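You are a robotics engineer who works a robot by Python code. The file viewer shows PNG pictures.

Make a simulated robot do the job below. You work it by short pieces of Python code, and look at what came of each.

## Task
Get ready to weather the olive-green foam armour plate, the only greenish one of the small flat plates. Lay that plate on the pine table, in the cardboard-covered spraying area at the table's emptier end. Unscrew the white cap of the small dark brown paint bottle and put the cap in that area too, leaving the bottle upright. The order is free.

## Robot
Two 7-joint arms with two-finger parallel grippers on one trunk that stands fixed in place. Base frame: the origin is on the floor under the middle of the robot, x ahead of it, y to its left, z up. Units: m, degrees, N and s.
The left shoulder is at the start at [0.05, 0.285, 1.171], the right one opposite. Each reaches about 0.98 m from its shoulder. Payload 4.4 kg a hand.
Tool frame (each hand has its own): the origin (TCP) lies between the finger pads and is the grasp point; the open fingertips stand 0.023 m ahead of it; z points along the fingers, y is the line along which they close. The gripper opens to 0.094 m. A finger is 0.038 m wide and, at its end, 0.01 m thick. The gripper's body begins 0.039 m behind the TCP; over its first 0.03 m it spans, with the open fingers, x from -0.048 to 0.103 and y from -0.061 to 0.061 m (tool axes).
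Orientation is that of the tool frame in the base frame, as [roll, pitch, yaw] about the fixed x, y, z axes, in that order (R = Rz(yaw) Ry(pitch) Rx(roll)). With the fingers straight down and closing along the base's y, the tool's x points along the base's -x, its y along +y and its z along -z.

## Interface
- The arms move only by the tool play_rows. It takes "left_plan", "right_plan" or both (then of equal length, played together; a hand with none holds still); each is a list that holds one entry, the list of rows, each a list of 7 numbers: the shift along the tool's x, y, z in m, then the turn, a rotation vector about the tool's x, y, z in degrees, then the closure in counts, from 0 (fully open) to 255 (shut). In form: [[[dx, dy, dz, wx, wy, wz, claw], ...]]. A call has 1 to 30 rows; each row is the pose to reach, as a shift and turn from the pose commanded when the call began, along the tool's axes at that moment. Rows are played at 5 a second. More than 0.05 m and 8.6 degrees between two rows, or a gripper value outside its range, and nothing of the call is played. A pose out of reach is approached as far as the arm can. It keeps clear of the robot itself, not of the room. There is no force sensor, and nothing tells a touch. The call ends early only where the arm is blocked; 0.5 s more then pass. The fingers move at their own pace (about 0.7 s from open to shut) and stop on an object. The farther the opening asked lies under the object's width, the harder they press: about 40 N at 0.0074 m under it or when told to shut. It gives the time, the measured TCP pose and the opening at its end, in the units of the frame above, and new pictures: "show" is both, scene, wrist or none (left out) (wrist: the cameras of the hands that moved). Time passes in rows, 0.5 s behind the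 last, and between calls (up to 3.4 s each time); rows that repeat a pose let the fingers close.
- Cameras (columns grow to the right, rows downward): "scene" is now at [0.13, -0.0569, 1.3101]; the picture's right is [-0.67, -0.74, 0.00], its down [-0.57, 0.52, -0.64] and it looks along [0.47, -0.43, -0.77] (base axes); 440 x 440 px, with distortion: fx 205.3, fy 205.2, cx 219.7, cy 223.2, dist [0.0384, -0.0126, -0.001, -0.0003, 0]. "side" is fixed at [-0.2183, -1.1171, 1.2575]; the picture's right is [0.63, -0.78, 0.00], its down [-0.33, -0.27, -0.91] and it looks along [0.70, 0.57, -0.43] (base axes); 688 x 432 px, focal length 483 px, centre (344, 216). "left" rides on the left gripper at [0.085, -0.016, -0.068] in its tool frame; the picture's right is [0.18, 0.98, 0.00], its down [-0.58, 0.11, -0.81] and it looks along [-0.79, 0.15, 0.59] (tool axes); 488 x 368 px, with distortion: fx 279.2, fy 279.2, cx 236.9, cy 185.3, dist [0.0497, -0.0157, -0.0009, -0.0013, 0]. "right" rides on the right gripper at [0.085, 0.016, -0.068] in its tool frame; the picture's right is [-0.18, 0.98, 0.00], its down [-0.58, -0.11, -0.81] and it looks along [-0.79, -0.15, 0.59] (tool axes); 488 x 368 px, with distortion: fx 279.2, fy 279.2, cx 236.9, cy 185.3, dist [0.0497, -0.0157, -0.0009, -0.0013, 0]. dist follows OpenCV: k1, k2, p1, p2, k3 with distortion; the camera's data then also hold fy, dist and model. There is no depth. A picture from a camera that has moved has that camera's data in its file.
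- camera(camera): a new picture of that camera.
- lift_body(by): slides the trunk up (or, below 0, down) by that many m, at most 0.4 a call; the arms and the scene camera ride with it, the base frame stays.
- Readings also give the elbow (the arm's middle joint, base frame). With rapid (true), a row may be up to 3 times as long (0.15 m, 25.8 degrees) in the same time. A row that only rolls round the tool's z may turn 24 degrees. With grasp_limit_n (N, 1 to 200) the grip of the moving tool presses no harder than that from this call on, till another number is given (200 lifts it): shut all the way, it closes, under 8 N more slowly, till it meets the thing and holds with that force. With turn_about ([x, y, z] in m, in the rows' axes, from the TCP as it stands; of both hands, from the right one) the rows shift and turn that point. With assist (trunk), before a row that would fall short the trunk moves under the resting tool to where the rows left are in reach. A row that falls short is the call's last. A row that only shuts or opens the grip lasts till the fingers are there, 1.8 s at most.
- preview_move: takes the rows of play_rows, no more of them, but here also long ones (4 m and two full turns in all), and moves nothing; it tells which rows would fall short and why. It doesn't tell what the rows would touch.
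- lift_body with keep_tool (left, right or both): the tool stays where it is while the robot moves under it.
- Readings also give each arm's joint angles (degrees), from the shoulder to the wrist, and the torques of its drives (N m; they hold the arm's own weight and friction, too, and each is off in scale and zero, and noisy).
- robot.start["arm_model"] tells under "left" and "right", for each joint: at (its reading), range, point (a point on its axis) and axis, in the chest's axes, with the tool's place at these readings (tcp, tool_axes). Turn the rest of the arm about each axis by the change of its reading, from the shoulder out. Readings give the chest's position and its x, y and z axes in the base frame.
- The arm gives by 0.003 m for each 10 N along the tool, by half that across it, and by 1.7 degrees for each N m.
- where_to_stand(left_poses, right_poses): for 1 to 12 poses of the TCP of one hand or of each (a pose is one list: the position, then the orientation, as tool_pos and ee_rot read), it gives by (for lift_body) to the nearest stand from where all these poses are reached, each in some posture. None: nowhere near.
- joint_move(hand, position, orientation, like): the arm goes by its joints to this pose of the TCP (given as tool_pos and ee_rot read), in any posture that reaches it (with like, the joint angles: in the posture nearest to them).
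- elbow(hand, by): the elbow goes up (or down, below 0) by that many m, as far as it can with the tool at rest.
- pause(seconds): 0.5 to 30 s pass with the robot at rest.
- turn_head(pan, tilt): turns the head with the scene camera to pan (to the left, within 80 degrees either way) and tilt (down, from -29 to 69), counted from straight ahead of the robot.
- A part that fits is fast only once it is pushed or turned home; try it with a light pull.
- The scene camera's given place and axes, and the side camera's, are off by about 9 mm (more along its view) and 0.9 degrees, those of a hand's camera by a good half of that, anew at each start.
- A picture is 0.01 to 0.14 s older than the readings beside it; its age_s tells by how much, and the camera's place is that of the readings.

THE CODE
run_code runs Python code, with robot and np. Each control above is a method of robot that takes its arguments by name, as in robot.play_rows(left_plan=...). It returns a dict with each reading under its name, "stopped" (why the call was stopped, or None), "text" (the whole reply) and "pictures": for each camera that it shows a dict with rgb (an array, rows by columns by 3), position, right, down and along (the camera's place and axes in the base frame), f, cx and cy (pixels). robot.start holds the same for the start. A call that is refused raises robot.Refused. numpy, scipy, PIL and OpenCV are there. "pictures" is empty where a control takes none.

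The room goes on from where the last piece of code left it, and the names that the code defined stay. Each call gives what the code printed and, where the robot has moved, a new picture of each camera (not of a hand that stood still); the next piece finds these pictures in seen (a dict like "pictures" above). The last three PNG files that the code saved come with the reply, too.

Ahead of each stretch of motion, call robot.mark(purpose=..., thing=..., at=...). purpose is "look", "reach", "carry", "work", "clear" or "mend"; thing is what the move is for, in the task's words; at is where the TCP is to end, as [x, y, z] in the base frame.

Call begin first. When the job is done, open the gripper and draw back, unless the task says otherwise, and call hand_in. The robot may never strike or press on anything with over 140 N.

Request:
begin()

```text
The code runs in /workdir/runs/start0.
t: 0.0
left_tool_pos: [0.5852, -0.0737, 1.1369]
left_ee_rot: [180.0, 0.0, -179.9]
left_width: 0.094
left_joint angles: [93.9, 4.3, -76.8, 79.2, -88.6, 104.0, -104.4]
left_joint torques: [26.91, -0.11, 10.28, -0.06, 0.18, -0.47, -0.05]
left_elbow: [0.471, 0.2982, 1.2048]
right_tool_pos: [0.3321, -0.4992, 1.0672]
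right_ee_rot: [179.9, 0.0, -179.9]
right_width: 0.0941
right_joint angles: [19.9, 123.1, -28.0, 133.9, 110.6, -66.1, 25.6]
right_joint torques: [5.83, 18.09, 6.73, -3.42, -0.1, 0.35, -0.23]
right_elbow: [-0.0078, -0.641, 1.385]
trunk travel left (down, up): [-0.25, 0.313]
chest position: [-0.0005, -0.0005, 1.1711]
chest axes: [[1.0, 0.0004, 0.0], [-0.0004, 1.0, 0.0], [0.0, 0.0, 1.0]]
head pan, tilt: [-42.3, 50.5]
at 0 s; pictures: scene, right, left, side
```

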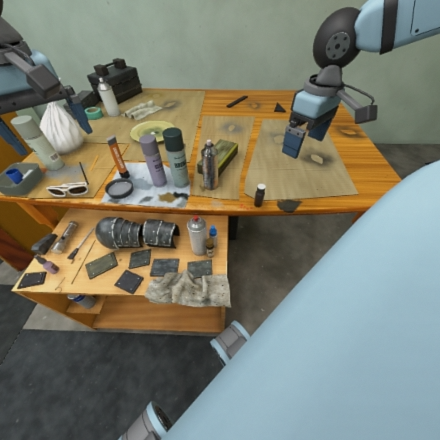

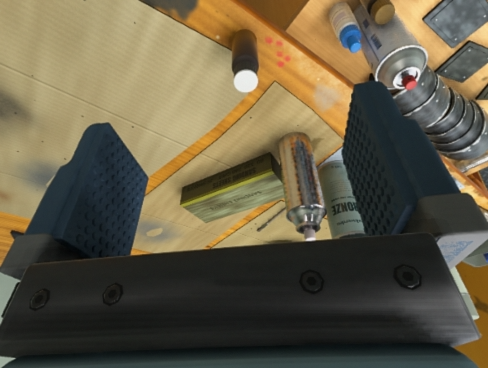

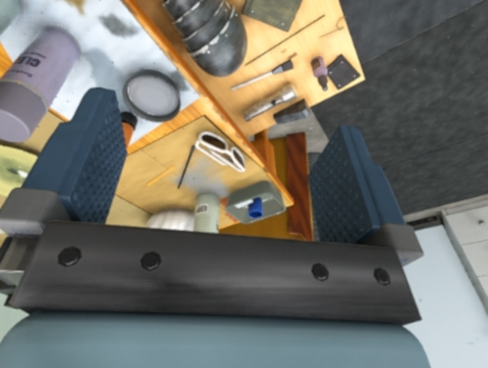

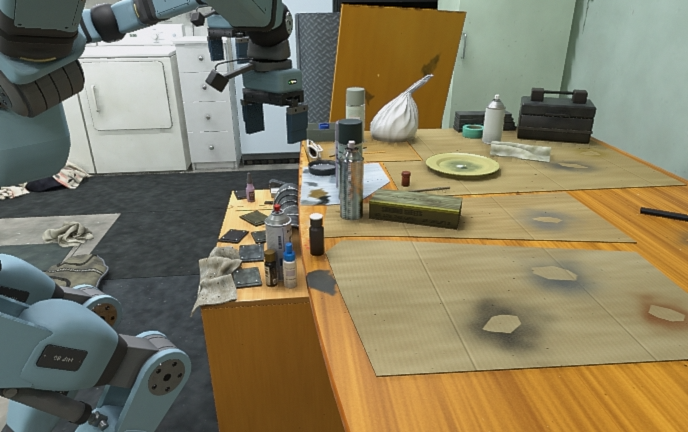

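```python
import cv2, json
from PIL import Image
S=robot.start
print(S.keys())
print(S['text'])
print(S['arm_model'])
for k,p in S['pictures'].items():
    print(k,{a:(b if a!='rgb' else b.shape) for a,b in p.items()})
def save(p,name,box=None,s=3):
    im=p['rgb'] if isinstance(p,dict) else p
    if box: im=im[box[1]:box[3],box[0]:box[2]]
    im=cv2.resize(np.ascontiguousarray(im),None,fx=s,fy=s,interpolation=cv2.INTER_CUBIC)
    Image.fromarray(im).save(name)
P0=S['pictures']
save(P0['scene'],'a.png',(0,60,400,340),3.5)
save(P0['side'],'b.png',(170,100,450,340),5)
save(P0['right'],'c.png',None,2.5)
```

```text
dict_keys(['stopped', 'text', 't', 'left_tool_pos', 'left_ee_rot', 'left_width', 'left_joint angles', 'left_joint torques', 'left_elbow', 'right_tool_pos', 'right_ee_rot', 'right_width', 'right_joint angles', 'right_joint torques', 'right_elbow', 'trunk travel left (down, up)', 'chest position', 'chest axes', 'head pan, tilt', 'pictures', 'arm_model'])
t: 0.0
left_tool_pos: [0.5852, -0.0737, 1.1369]
left_ee_rot: [180.0, 0.0, -179.9]
left_width: 0.094
left_joint angles: [93.9, 4.3, -76.8, 79.2, -88.6, 104.0, -104.4]
left_joint torques: [26.91, -0.11, 10.28, -0.06, 0.18, -0.47, -0.05]
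left_elbow: [0.471, 0.2982, 1.2048]
right_tool_pos: [0.3321, -0.4992, 1.0672]
right_ee_rot: [179.9, 0.0, -179.9]
right_width: 0.0941
right_joint angles: [19.9, 123.1, -28.0, 133.9, 110.6, -66.1, 25.6]
right_joint torques: [5.83, 18.09, 6.73, -3.42, -0.1, 0.35, -0.23]
right_elbow: [-0.0078, -0.641, 1.385]
trunk travel left (down, up): [-0.25, 0.313]
chest position: [-0.0005, -0.0005, 1.1711]
chest axes: [[1.0, 0.0004, 0.0], [-0.0004, 1.0, 0.0], [0.0, 0.0, 1.0]]
head pan, tilt: [-42.3, 50.5]
{'left': {'at': [93.87, 4.32, -76.78, 79.24, -88.64, 104.0, -104.38], 'range': [[-66.0, 170.0], [-23.0, 147.0], [-147.0, 147.0], [2.0, 144.0], [-164.0, 164.0], [-115.0, 115.0], [-172.0, 172.0]], 'point': [[0.05, 0.2094, 0.0], [0.05, 0.285, 0.0], [0.1754, 0.2945, 0.0085], [0.469, 0.2972, 0.033], [0.5194, 0.1821, 0.0643], [0.5853, -0.0735, 0.13], [0.5853, -0.0735, 0.075]], 'axis': [[0.0, -1.0, 0.0], [-0.0676, 0.0, 0.9977], [-0.9949, -0.0754, -0.0674], [0.083, -0.228, -0.9701], [-0.2425, 0.9396, -0.2415], [0.9683, 0.2498, -0.0003], [0.0004, -0.0003, 1.0]], 'slides': [False, False, False, False, False, False, False], 'tcp': [0.5853, -0.0735, -0.032], 'tool_axes': [[-1.0, -0.0014, 0.0004], [-0.0014, 1.0, 0.0003], [-0.0004, 0.0003, -1.0]]}, 'right': {'at': [19.92, 123.05, -27.99, 133.87, 110.64, -66.08, 25.63], 'range': [[-66.0, 170.0], [-23.0, 147.0], [-147.0, 147.0], [2.0, 144.0], [-164.0, 164.0], [-115.0, 115.0], [-172.0, 172.0]], 'point': [[0.05, -0.2094, 0.0], [0.05, -0.285, 0.0], [0.0266, -0.3906, 0.0646], [-0.0087, -0.6422, 0.214], [0.1074, -0.6071, 0.1686], [0.3315, -0.4993, 0.0583], [0.3315, -0.4992, 0.0033]], 'axis': [[0.0, -1.0, 0.0], [-0.9402, 0.0, -0.3407], [-0.1858, -0.8382, 0.5128], [0.1892, 0.4816, 0.8557], [0.8239, 0.3964, -0.4052], [0.4333, -0.9013, -0.0006], [-0.0001, 0.0006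, -1.0]], 'slides': [False, False, False, False, False, False, False], 'tcp': [0.3315, -0.4991, -0.1037], 'tool_axes': [[-1.0, -0.0008, 0.0001], [-0.0008, 1.0, 0.0006], [-0.0001, 0.0006, -1.0]]}}
scene {'position': array([ 0.13  , -0.0569,  1.3101]), 'right': array([-0.6729, -0.7397,  0.    ]), 'down': array([-0.5711,  0.5195, -0.6356]), 'along': array([ 0.4702, -0.4277, -0.772 ]), 'f': 205.3, 'cx': 219.7, 'cy': 223.2, 'fy': 205.2, 'dist': array([ 0.0384, -0.0126, -0.001 , -0.0003,  0.    ]), 'model': 'radial', 'age_s': 0.1, 'rgb': (440, 440, 3)}
right {'position': array([ 0.2468, -0.4829,  1.1354]), 'right': array([0.1815, 0.9834, 0.0012]), 'down': array([ 0.5812, -0.1083,  0.8066]), 'along': array([ 0.7933, -0.1457, -0.5912]), 'f': 279.2, 'cx': 236.9, 'cy': 185.3, 'fy': 279.2, 'dist': array([ 0.0497, -0.0157, -0.0009, -0.0013,  0.    ]), 'model': 'radial', 'age_s': 0.103, 'rgb': (368, 488, 3)}
left {'position': array([ 0.5007, -0.0892,  1.2051]), 'right': array([-0.1862,  0.9825,  0.001 ]), 'down': array([0.5816, 0.1093, 0.8061]), 'along': array([ 0.7919,  0.1507, -0.5917]), 'f': 279.2, 'cx': 236.9, 'cy': 185.3, 'fy': 279.2, 'dist': array([ 0.0497, -0.0157, -0.0009, -0.0013,  0.    ]), 'model': 'radial', 'age_s': 0.102, 'rgb': (368, 488, 3)}
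side {'position': array([-0.2183, -1.1171,  1.2575]), 'right': array([ 0.6319, -0.7751,  0.    ]), 'down': array([-0.3297, -0.2688, -0.905 ]), 'along': array([ 0.7014,  0.5718, -0.4254]), 'f': 482.7, 'cx': 344.0, 'cy': 216.0, 'age_s': 0.115, 'rgb': (432, 688, 3)}
at 0 s; pictures: a.png, b.png, c.png
```

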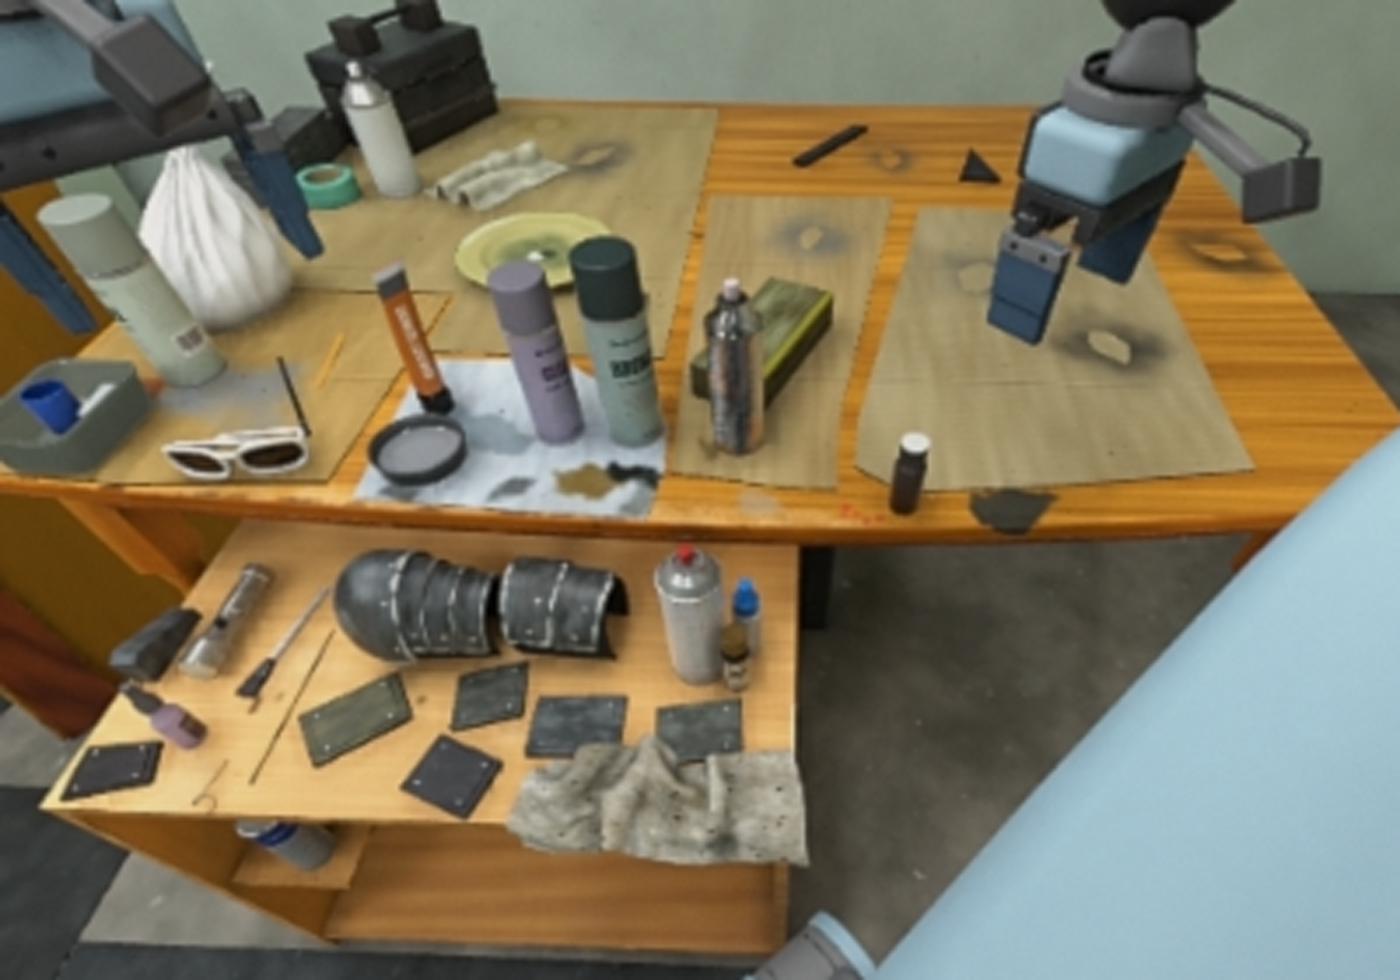

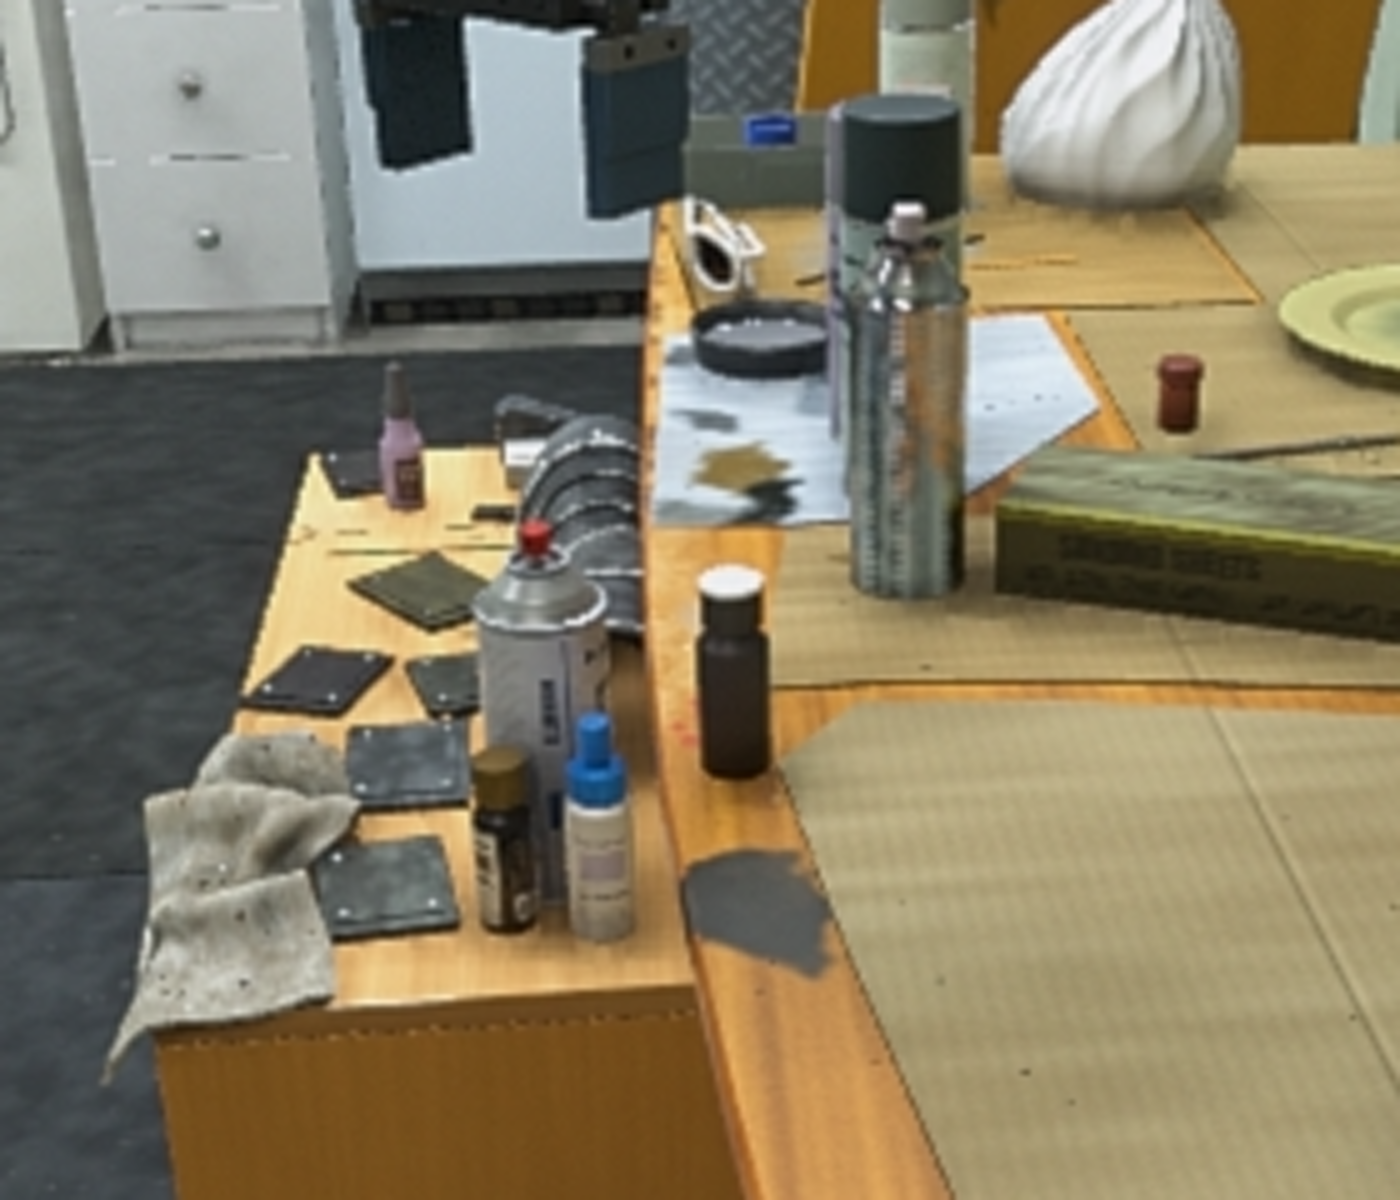

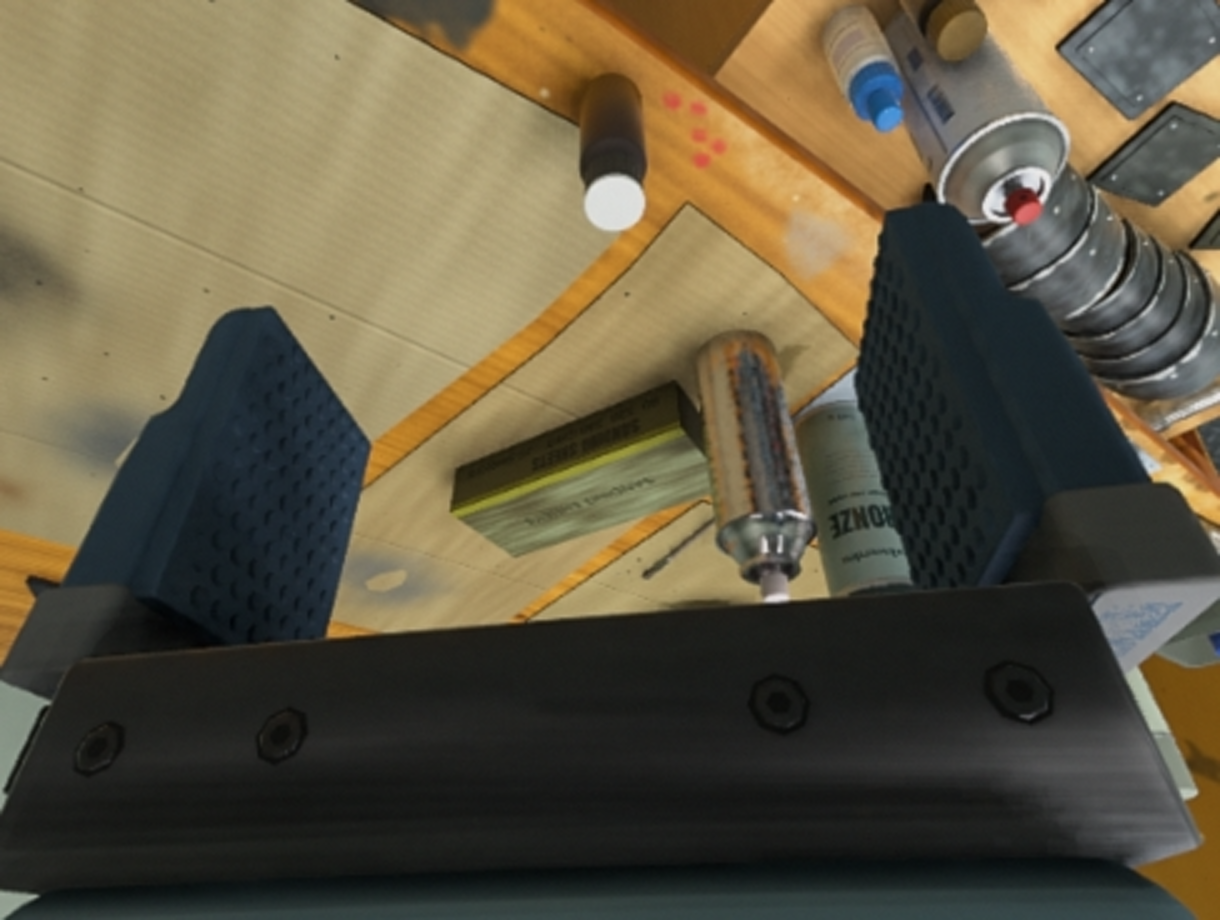

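```python
from scipy.spatial.transform import Rotation as Rot
def K_(p): return np.array([[p['f'],0,p['cx']],[0,p.get('fy',p['f']),p['cy']],[0,0,1.]])
def D_(p): return np.array(p.get('dist',np.zeros(5)),float)
def Rc(p): return np.array([p['right'],p['down'],p['along']],float)
def ray(p,uv):
    x=cv2.undistortPoints(np.array([[uv]],float),K_(p),D_(p))[0,0]
    d=Rc(p).T@np.array([x[0],x[1],1.]); return np.array(p['position'],float),d/np.linalg.norm(d)
def proj(p,X):
    X=np.atleast_2d(np.array(X,float)); Xc=(X-p['position'])@Rc(p).T
    return cv2.projectPoints(Xc,np.zeros(3),np.zeros(3),K_(p),D_(p))[0][:,0,:]
def atz(p,uv,z):
    o,d=ray(p,uv); return o+d*(z-o[2])/d[2]
def tri(*obs):
    A=np.zeros((3,3));b=np.zeros(3);rs=[]
    for p,uv in obs:
        o,d=ray(p,uv);M=np.eye(3)-np.outer(d,d);A+=M;b+=M@o;rs.append((o,M))
    X=np.linalg.solve(A,b)
    return X.round(4),[round(float(np.linalg.norm(M@(X-o))),4) for o,M in rs]
sc,sd,rt,lf=P0['scene'],P0['side'],P0['right'],P0['left']
def A(x,y): return ((x+.5)/3.5-.5,(y+.5)/3.5-.5+60)
def B(x,y): return ((x+.5)/5-.5+170,(y+.5)/5-.5+100)
def C(x,y): return ((x+.5)/2.5-.5,(y+.5)/2.5-.5)
print('cap top',tri((sc,A(914,441)),(sd,B(731,580)),(rt,C(614,202))))
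print('cap top',tri((sd,B(731,580)),(rt,C(614,202))))
print('cap top',tri((sc,A(914,441)),(rt,C(614,202))))
print('silver can top',tri((sc,A(731,284)),(sd,B(907,208))))
print('red nozzle',tri((sc,A(686,549)),(sd,B(535,527)),(rt,C(1025,208))))
print('blue tip',tri((sc,A(746,583)),(sd,B(594,718)),(rt,C(886,118))))
print('cardb corner',tri((sc,A(1253,468)),(sd,(376,376))))
print('cardb2 corner',tri((sc,A(836,487)),(rt,C(688,203))))
print('plate corner',tri((sc,A(314,766)),(sd,B(349,582))))
save(P0['left'],'c.png',None,2.5)
save(P0['scene'],'a.png',(70,235,170,305),12)
save(P0['side'],'b.png',(215,190,295,250),15)
```

```text
cap top (array([ 0.432 , -0.5141,  0.8505]), [0.0088, 0.0074, 0.0071])
cap top (array([ 0.4395, -0.5076,  0.8385]), [0.0012, 0.0012])
cap top (array([ 0.4229, -0.5056,  0.8697]), [0.0021, 0.0021])
silver can top (array([ 0.6222, -0.4573,  0.952 ]), [0.0088, 0.0088])
red nozzle (array([ 0.5201, -0.2993,  0.7859]), [0.0074, 0.0096, 0.0098])
blue tip (array([ 0.5008, -0.3553,  0.7049]), [0.0072, 0.008, 0.0091])
cardb corner (array([ 0.2091, -0.8303,  0.7754]), [0.0048, 0.0048])
cardb2 corner (array([ 0.4833, -0.4722,  0.7897]), [0.0022, 0.0022])
plate corner (array([0.7017, 0.08  , 0.5718]), [0.0067, 0.0067])
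at 0 s; pictures: c.png, a.png, b.png
```

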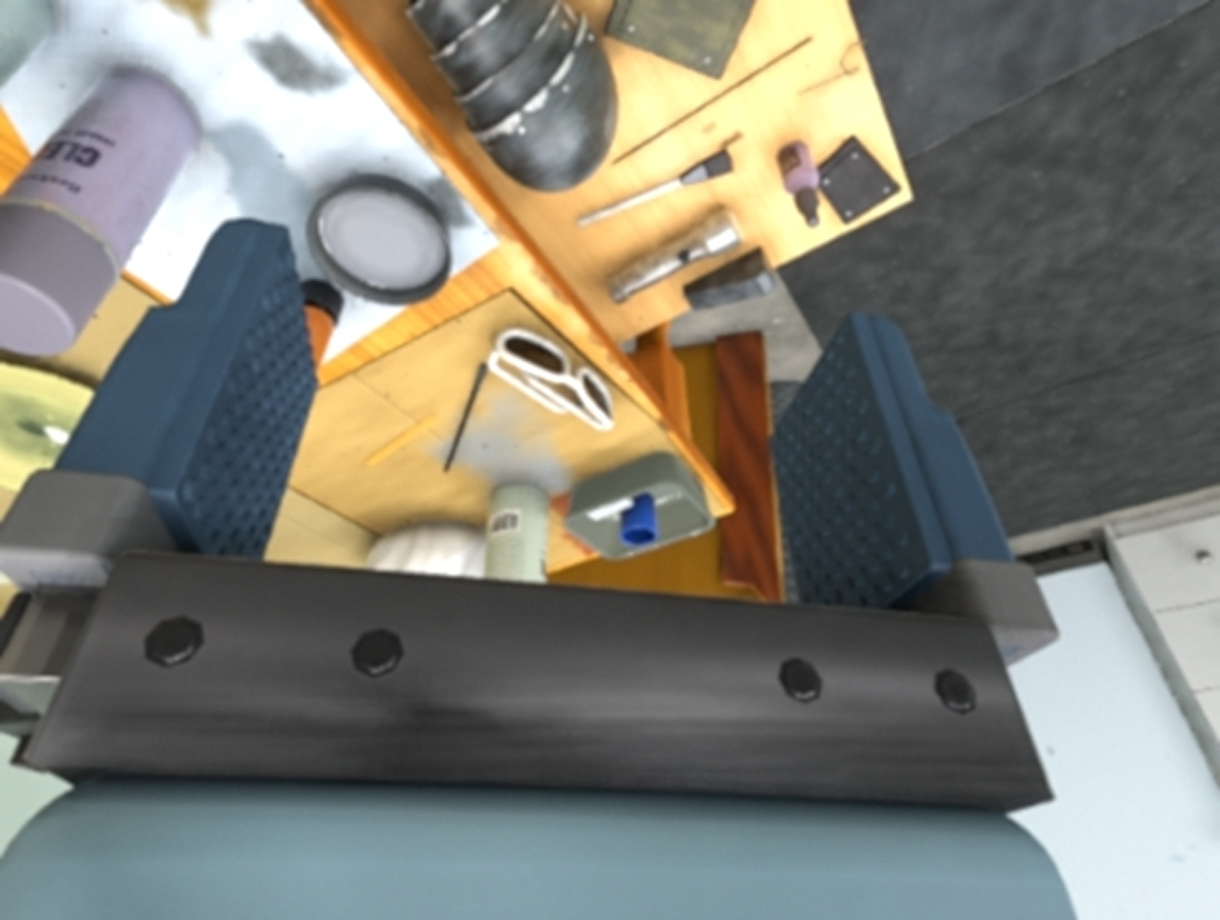

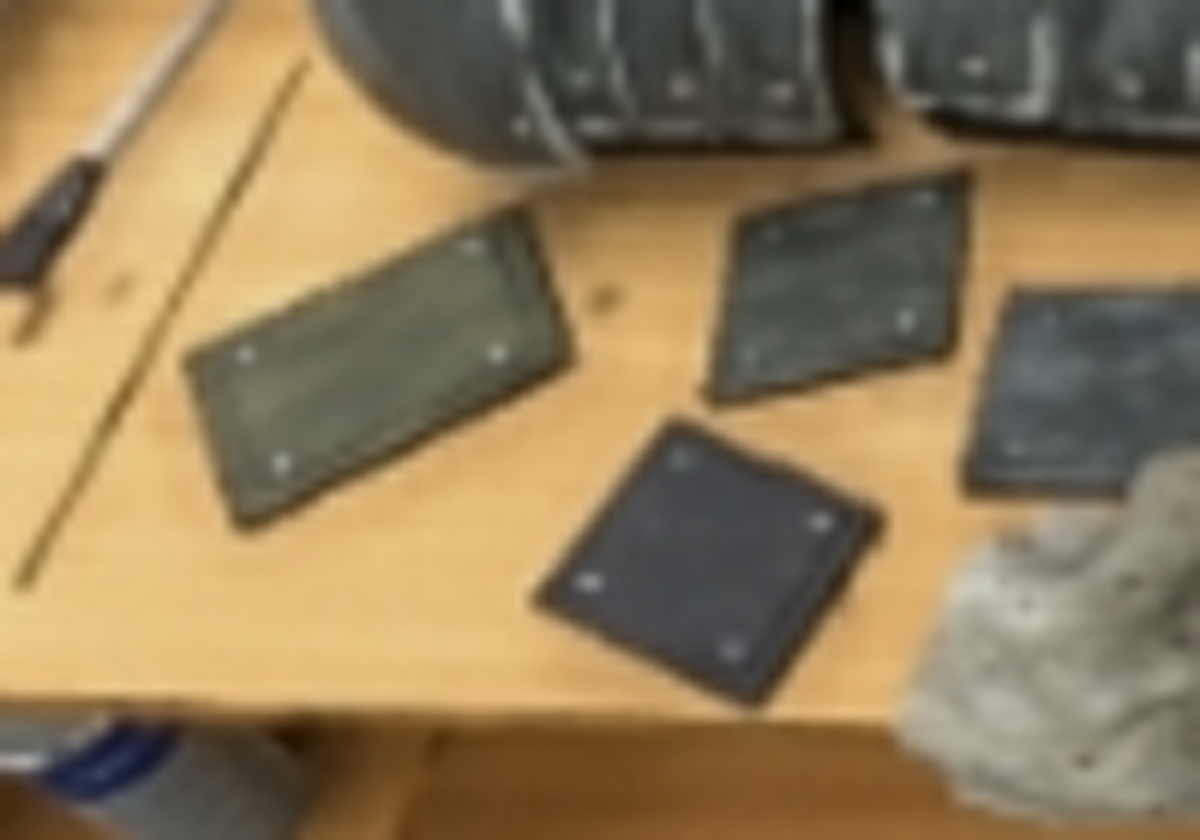

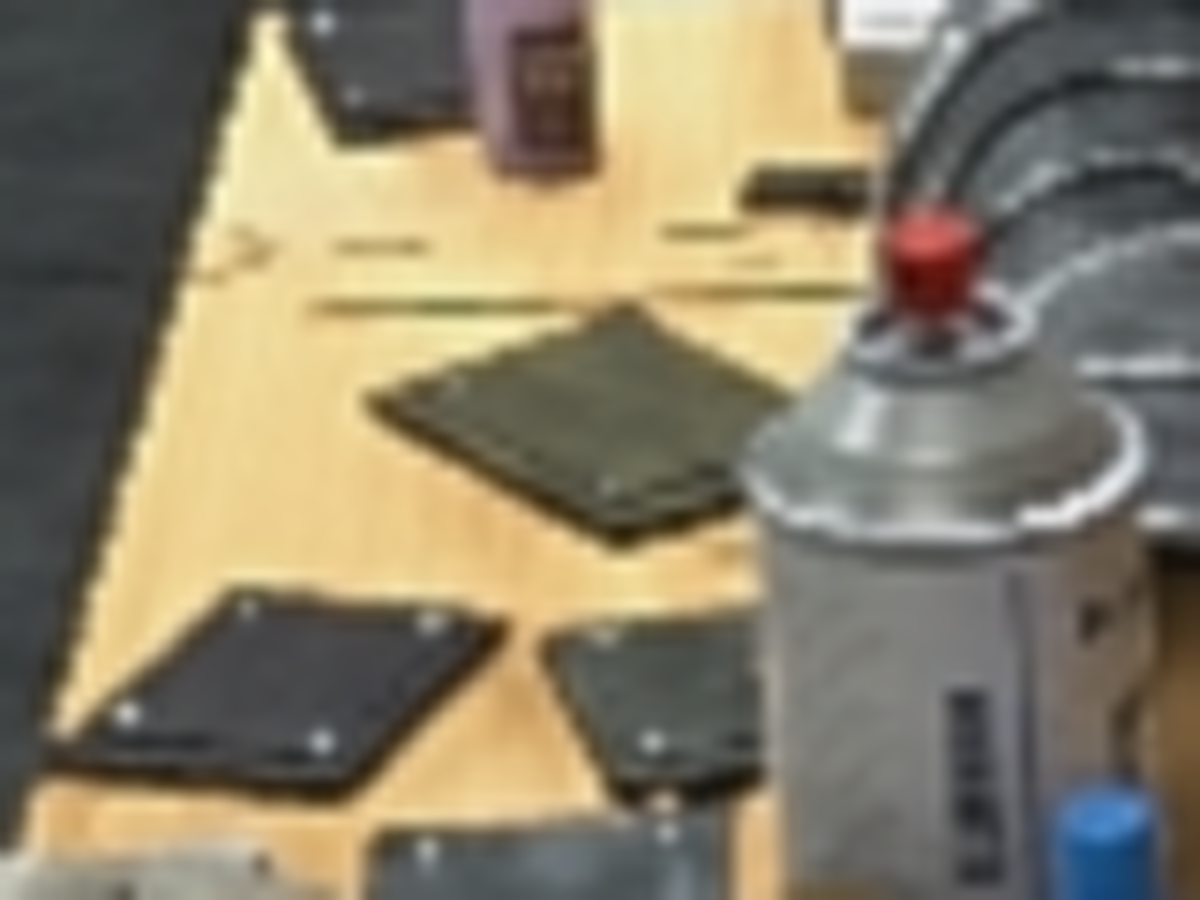

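```python
def avg(cam,n=4):
    ims=[];p=None
    for i in range(n):
        p=robot.camera(camera=cam)['pictures'][cam]; ims.append(p['rgb'].astype(float))
    p=dict(p); p['rgb']=np.clip(np.mean(ims,0),0,255).astype(np.uint8); return p
sc,sd,rt,lf=[avg(c) for c in ('scene','side','right','left')]
def grid(p,name,box,s,step=10,marks=None):
    im=p['rgb'][box[1]:box[3],box[0]:box[2]]
    im=cv2.resize(np.ascontiguousarray(im),None,fx=s,fy=s,interpolation=cv2.INTER_CUBIC)
    for x in range((box[0]//step+1)*step,box[2],step):
        X=int((x-box[0]+.5)*s); cv2.line(im,(X,0),(X,8),(255,0,255),1); cv2.putText(im,str(x),(X-12,20),0,0.4,(255,0,255),1)
    for y in range((box[1]//step+1)*step,box[3],step):
        Y=int((y-box[1]+.5)*s); cv2.line(im,(0,Y),(8,Y),(255,0,255),1); cv2.putText(im,str(y),(10,Y+4),0,0.4,(255,0,255),1)
    if marks is not None:
        for m in marks:
            cv2.circle(im,(int((m[0]-box[0]+.5)*s),int((m[1]-box[1]+.5)*s)),3,(255,0,0),1)
    Image.fromarray(im).save(name)
grid(sc,'a.png',(0,150,200,310),7)
grid(sc,'b.png',(170,100,370,290),7)
grid(sd,'c.png',(180,120,380,320),7)
for p in (sc,rt,lf): print(p['position'],p['along'])
```

```text
[ 0.13   -0.0569  1.3101] [ 0.4702 -0.4277 -0.772 ]
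[ 0.2468 -0.4829  1.1354] [ 0.7933 -0.1457 -0.5912]
[ 0.5007 -0.0892  1.2051] [ 0.7919  0.1507 -0.5917]
at 0 s; pictures: a.png, b.png, c.png
```

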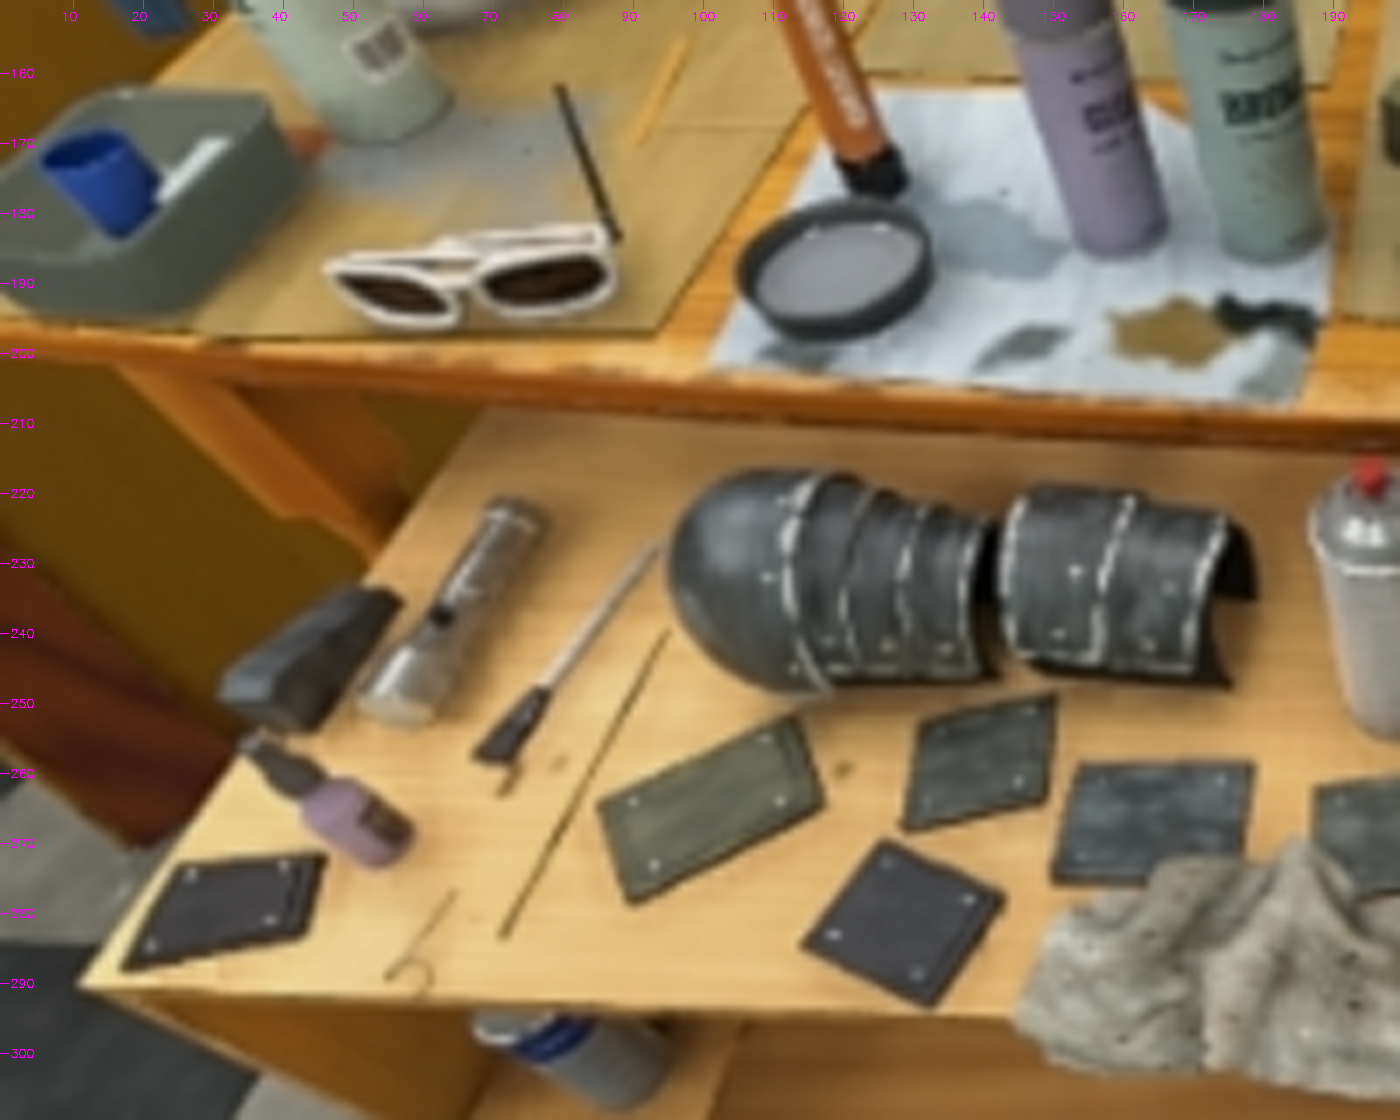

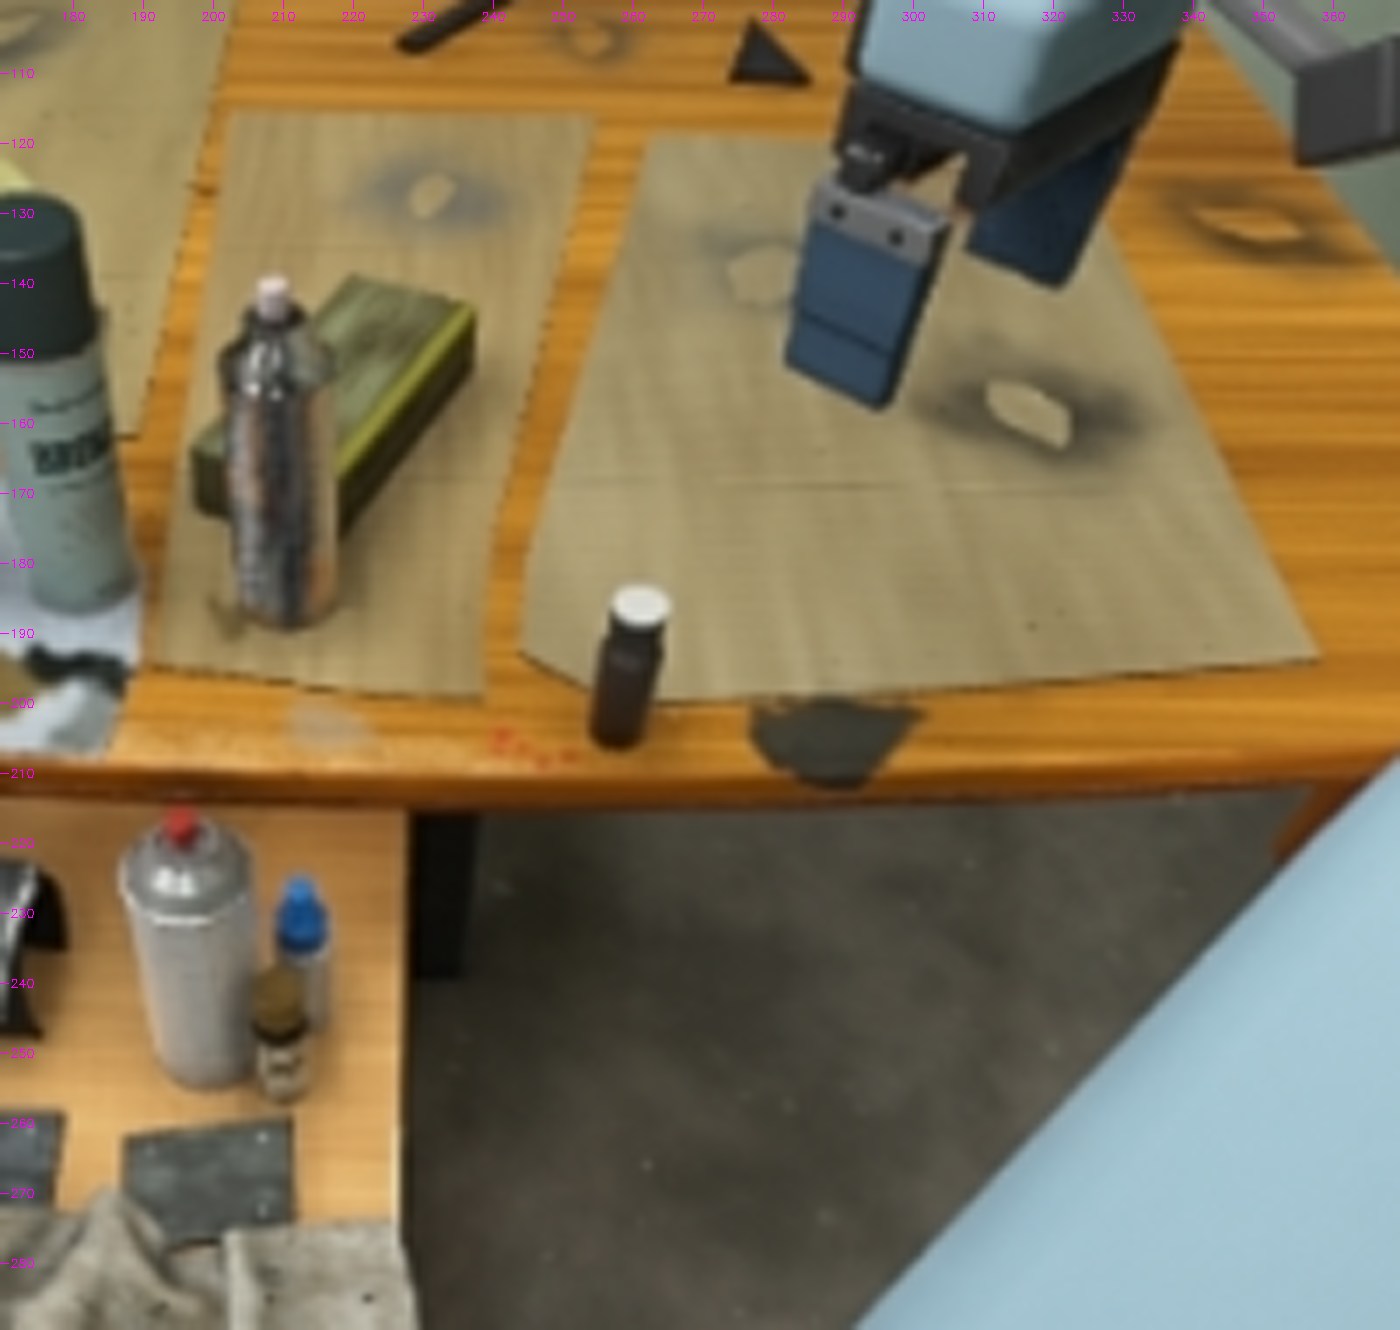

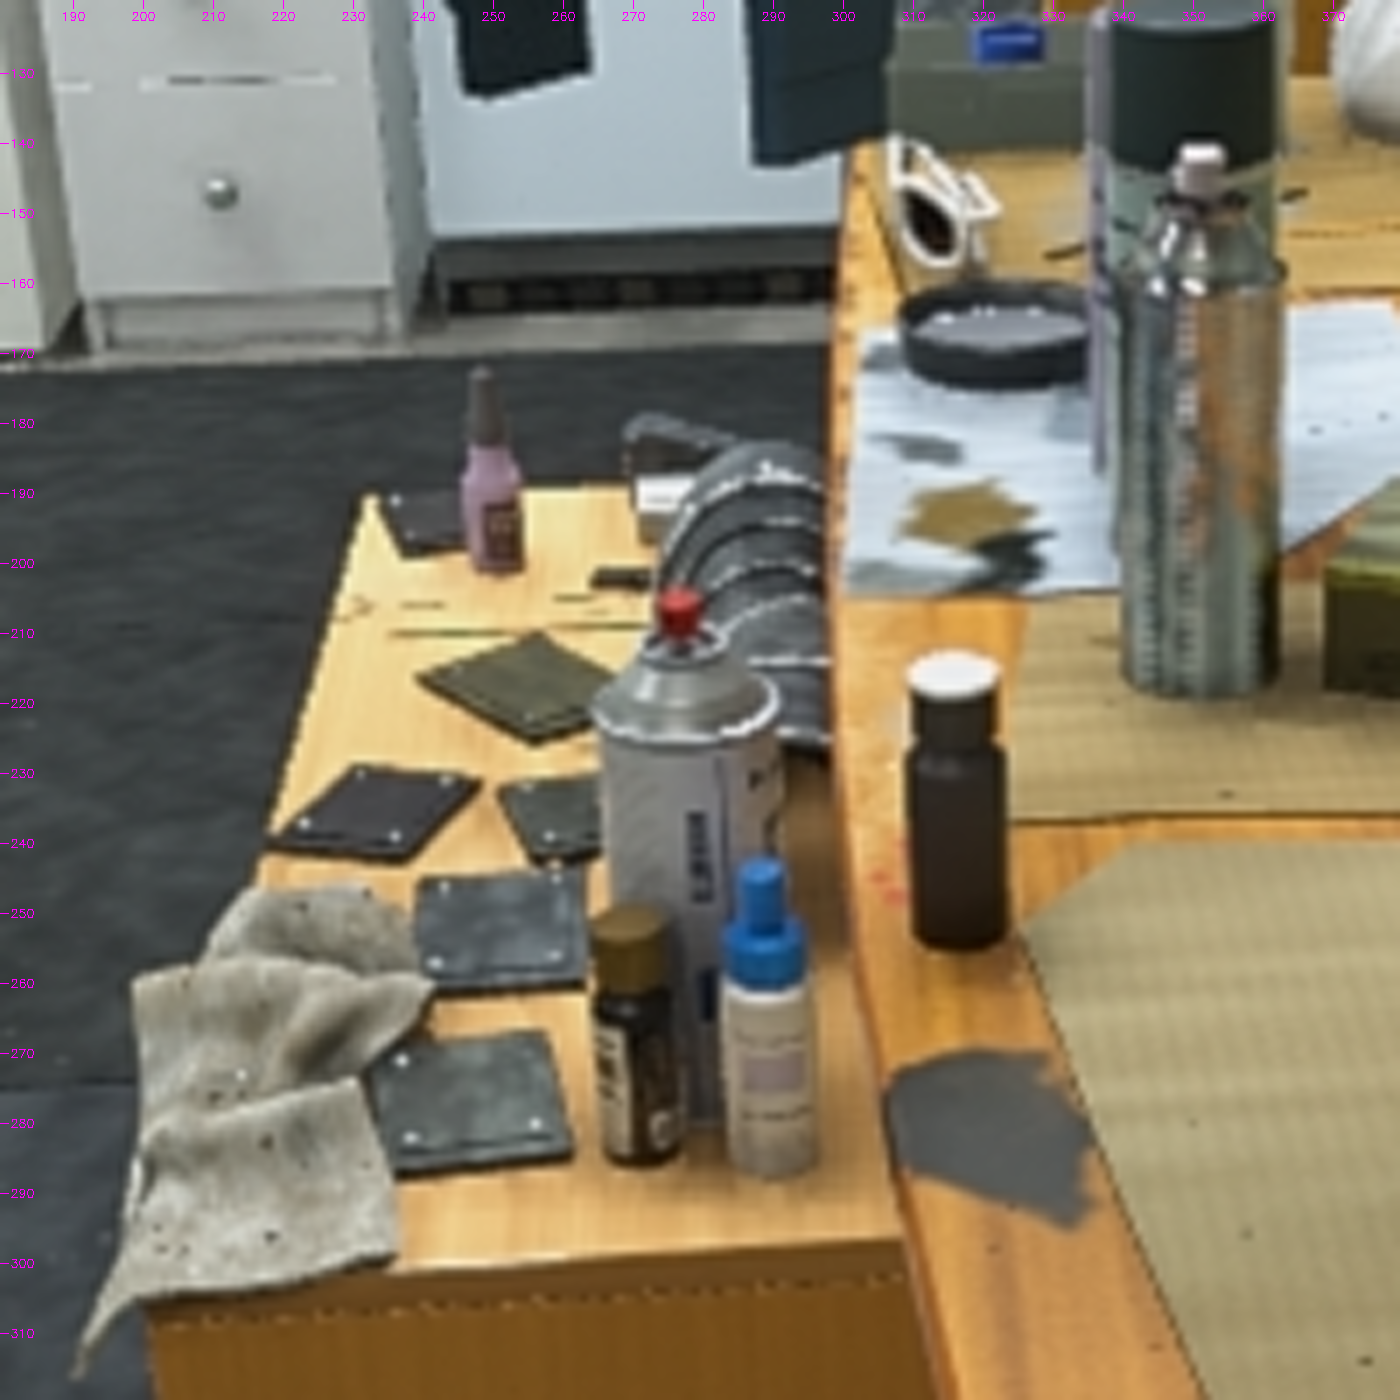

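```python
grid(rt,'a.png',(200,0,488,200),5)
grid(lf,'b.png',(110,0,390,220),5)
grid(sd,'c.png',(290,130,688,400),3.6,20)
```

```text
at 0 s; pictures: a.png, b.png, c.png
```

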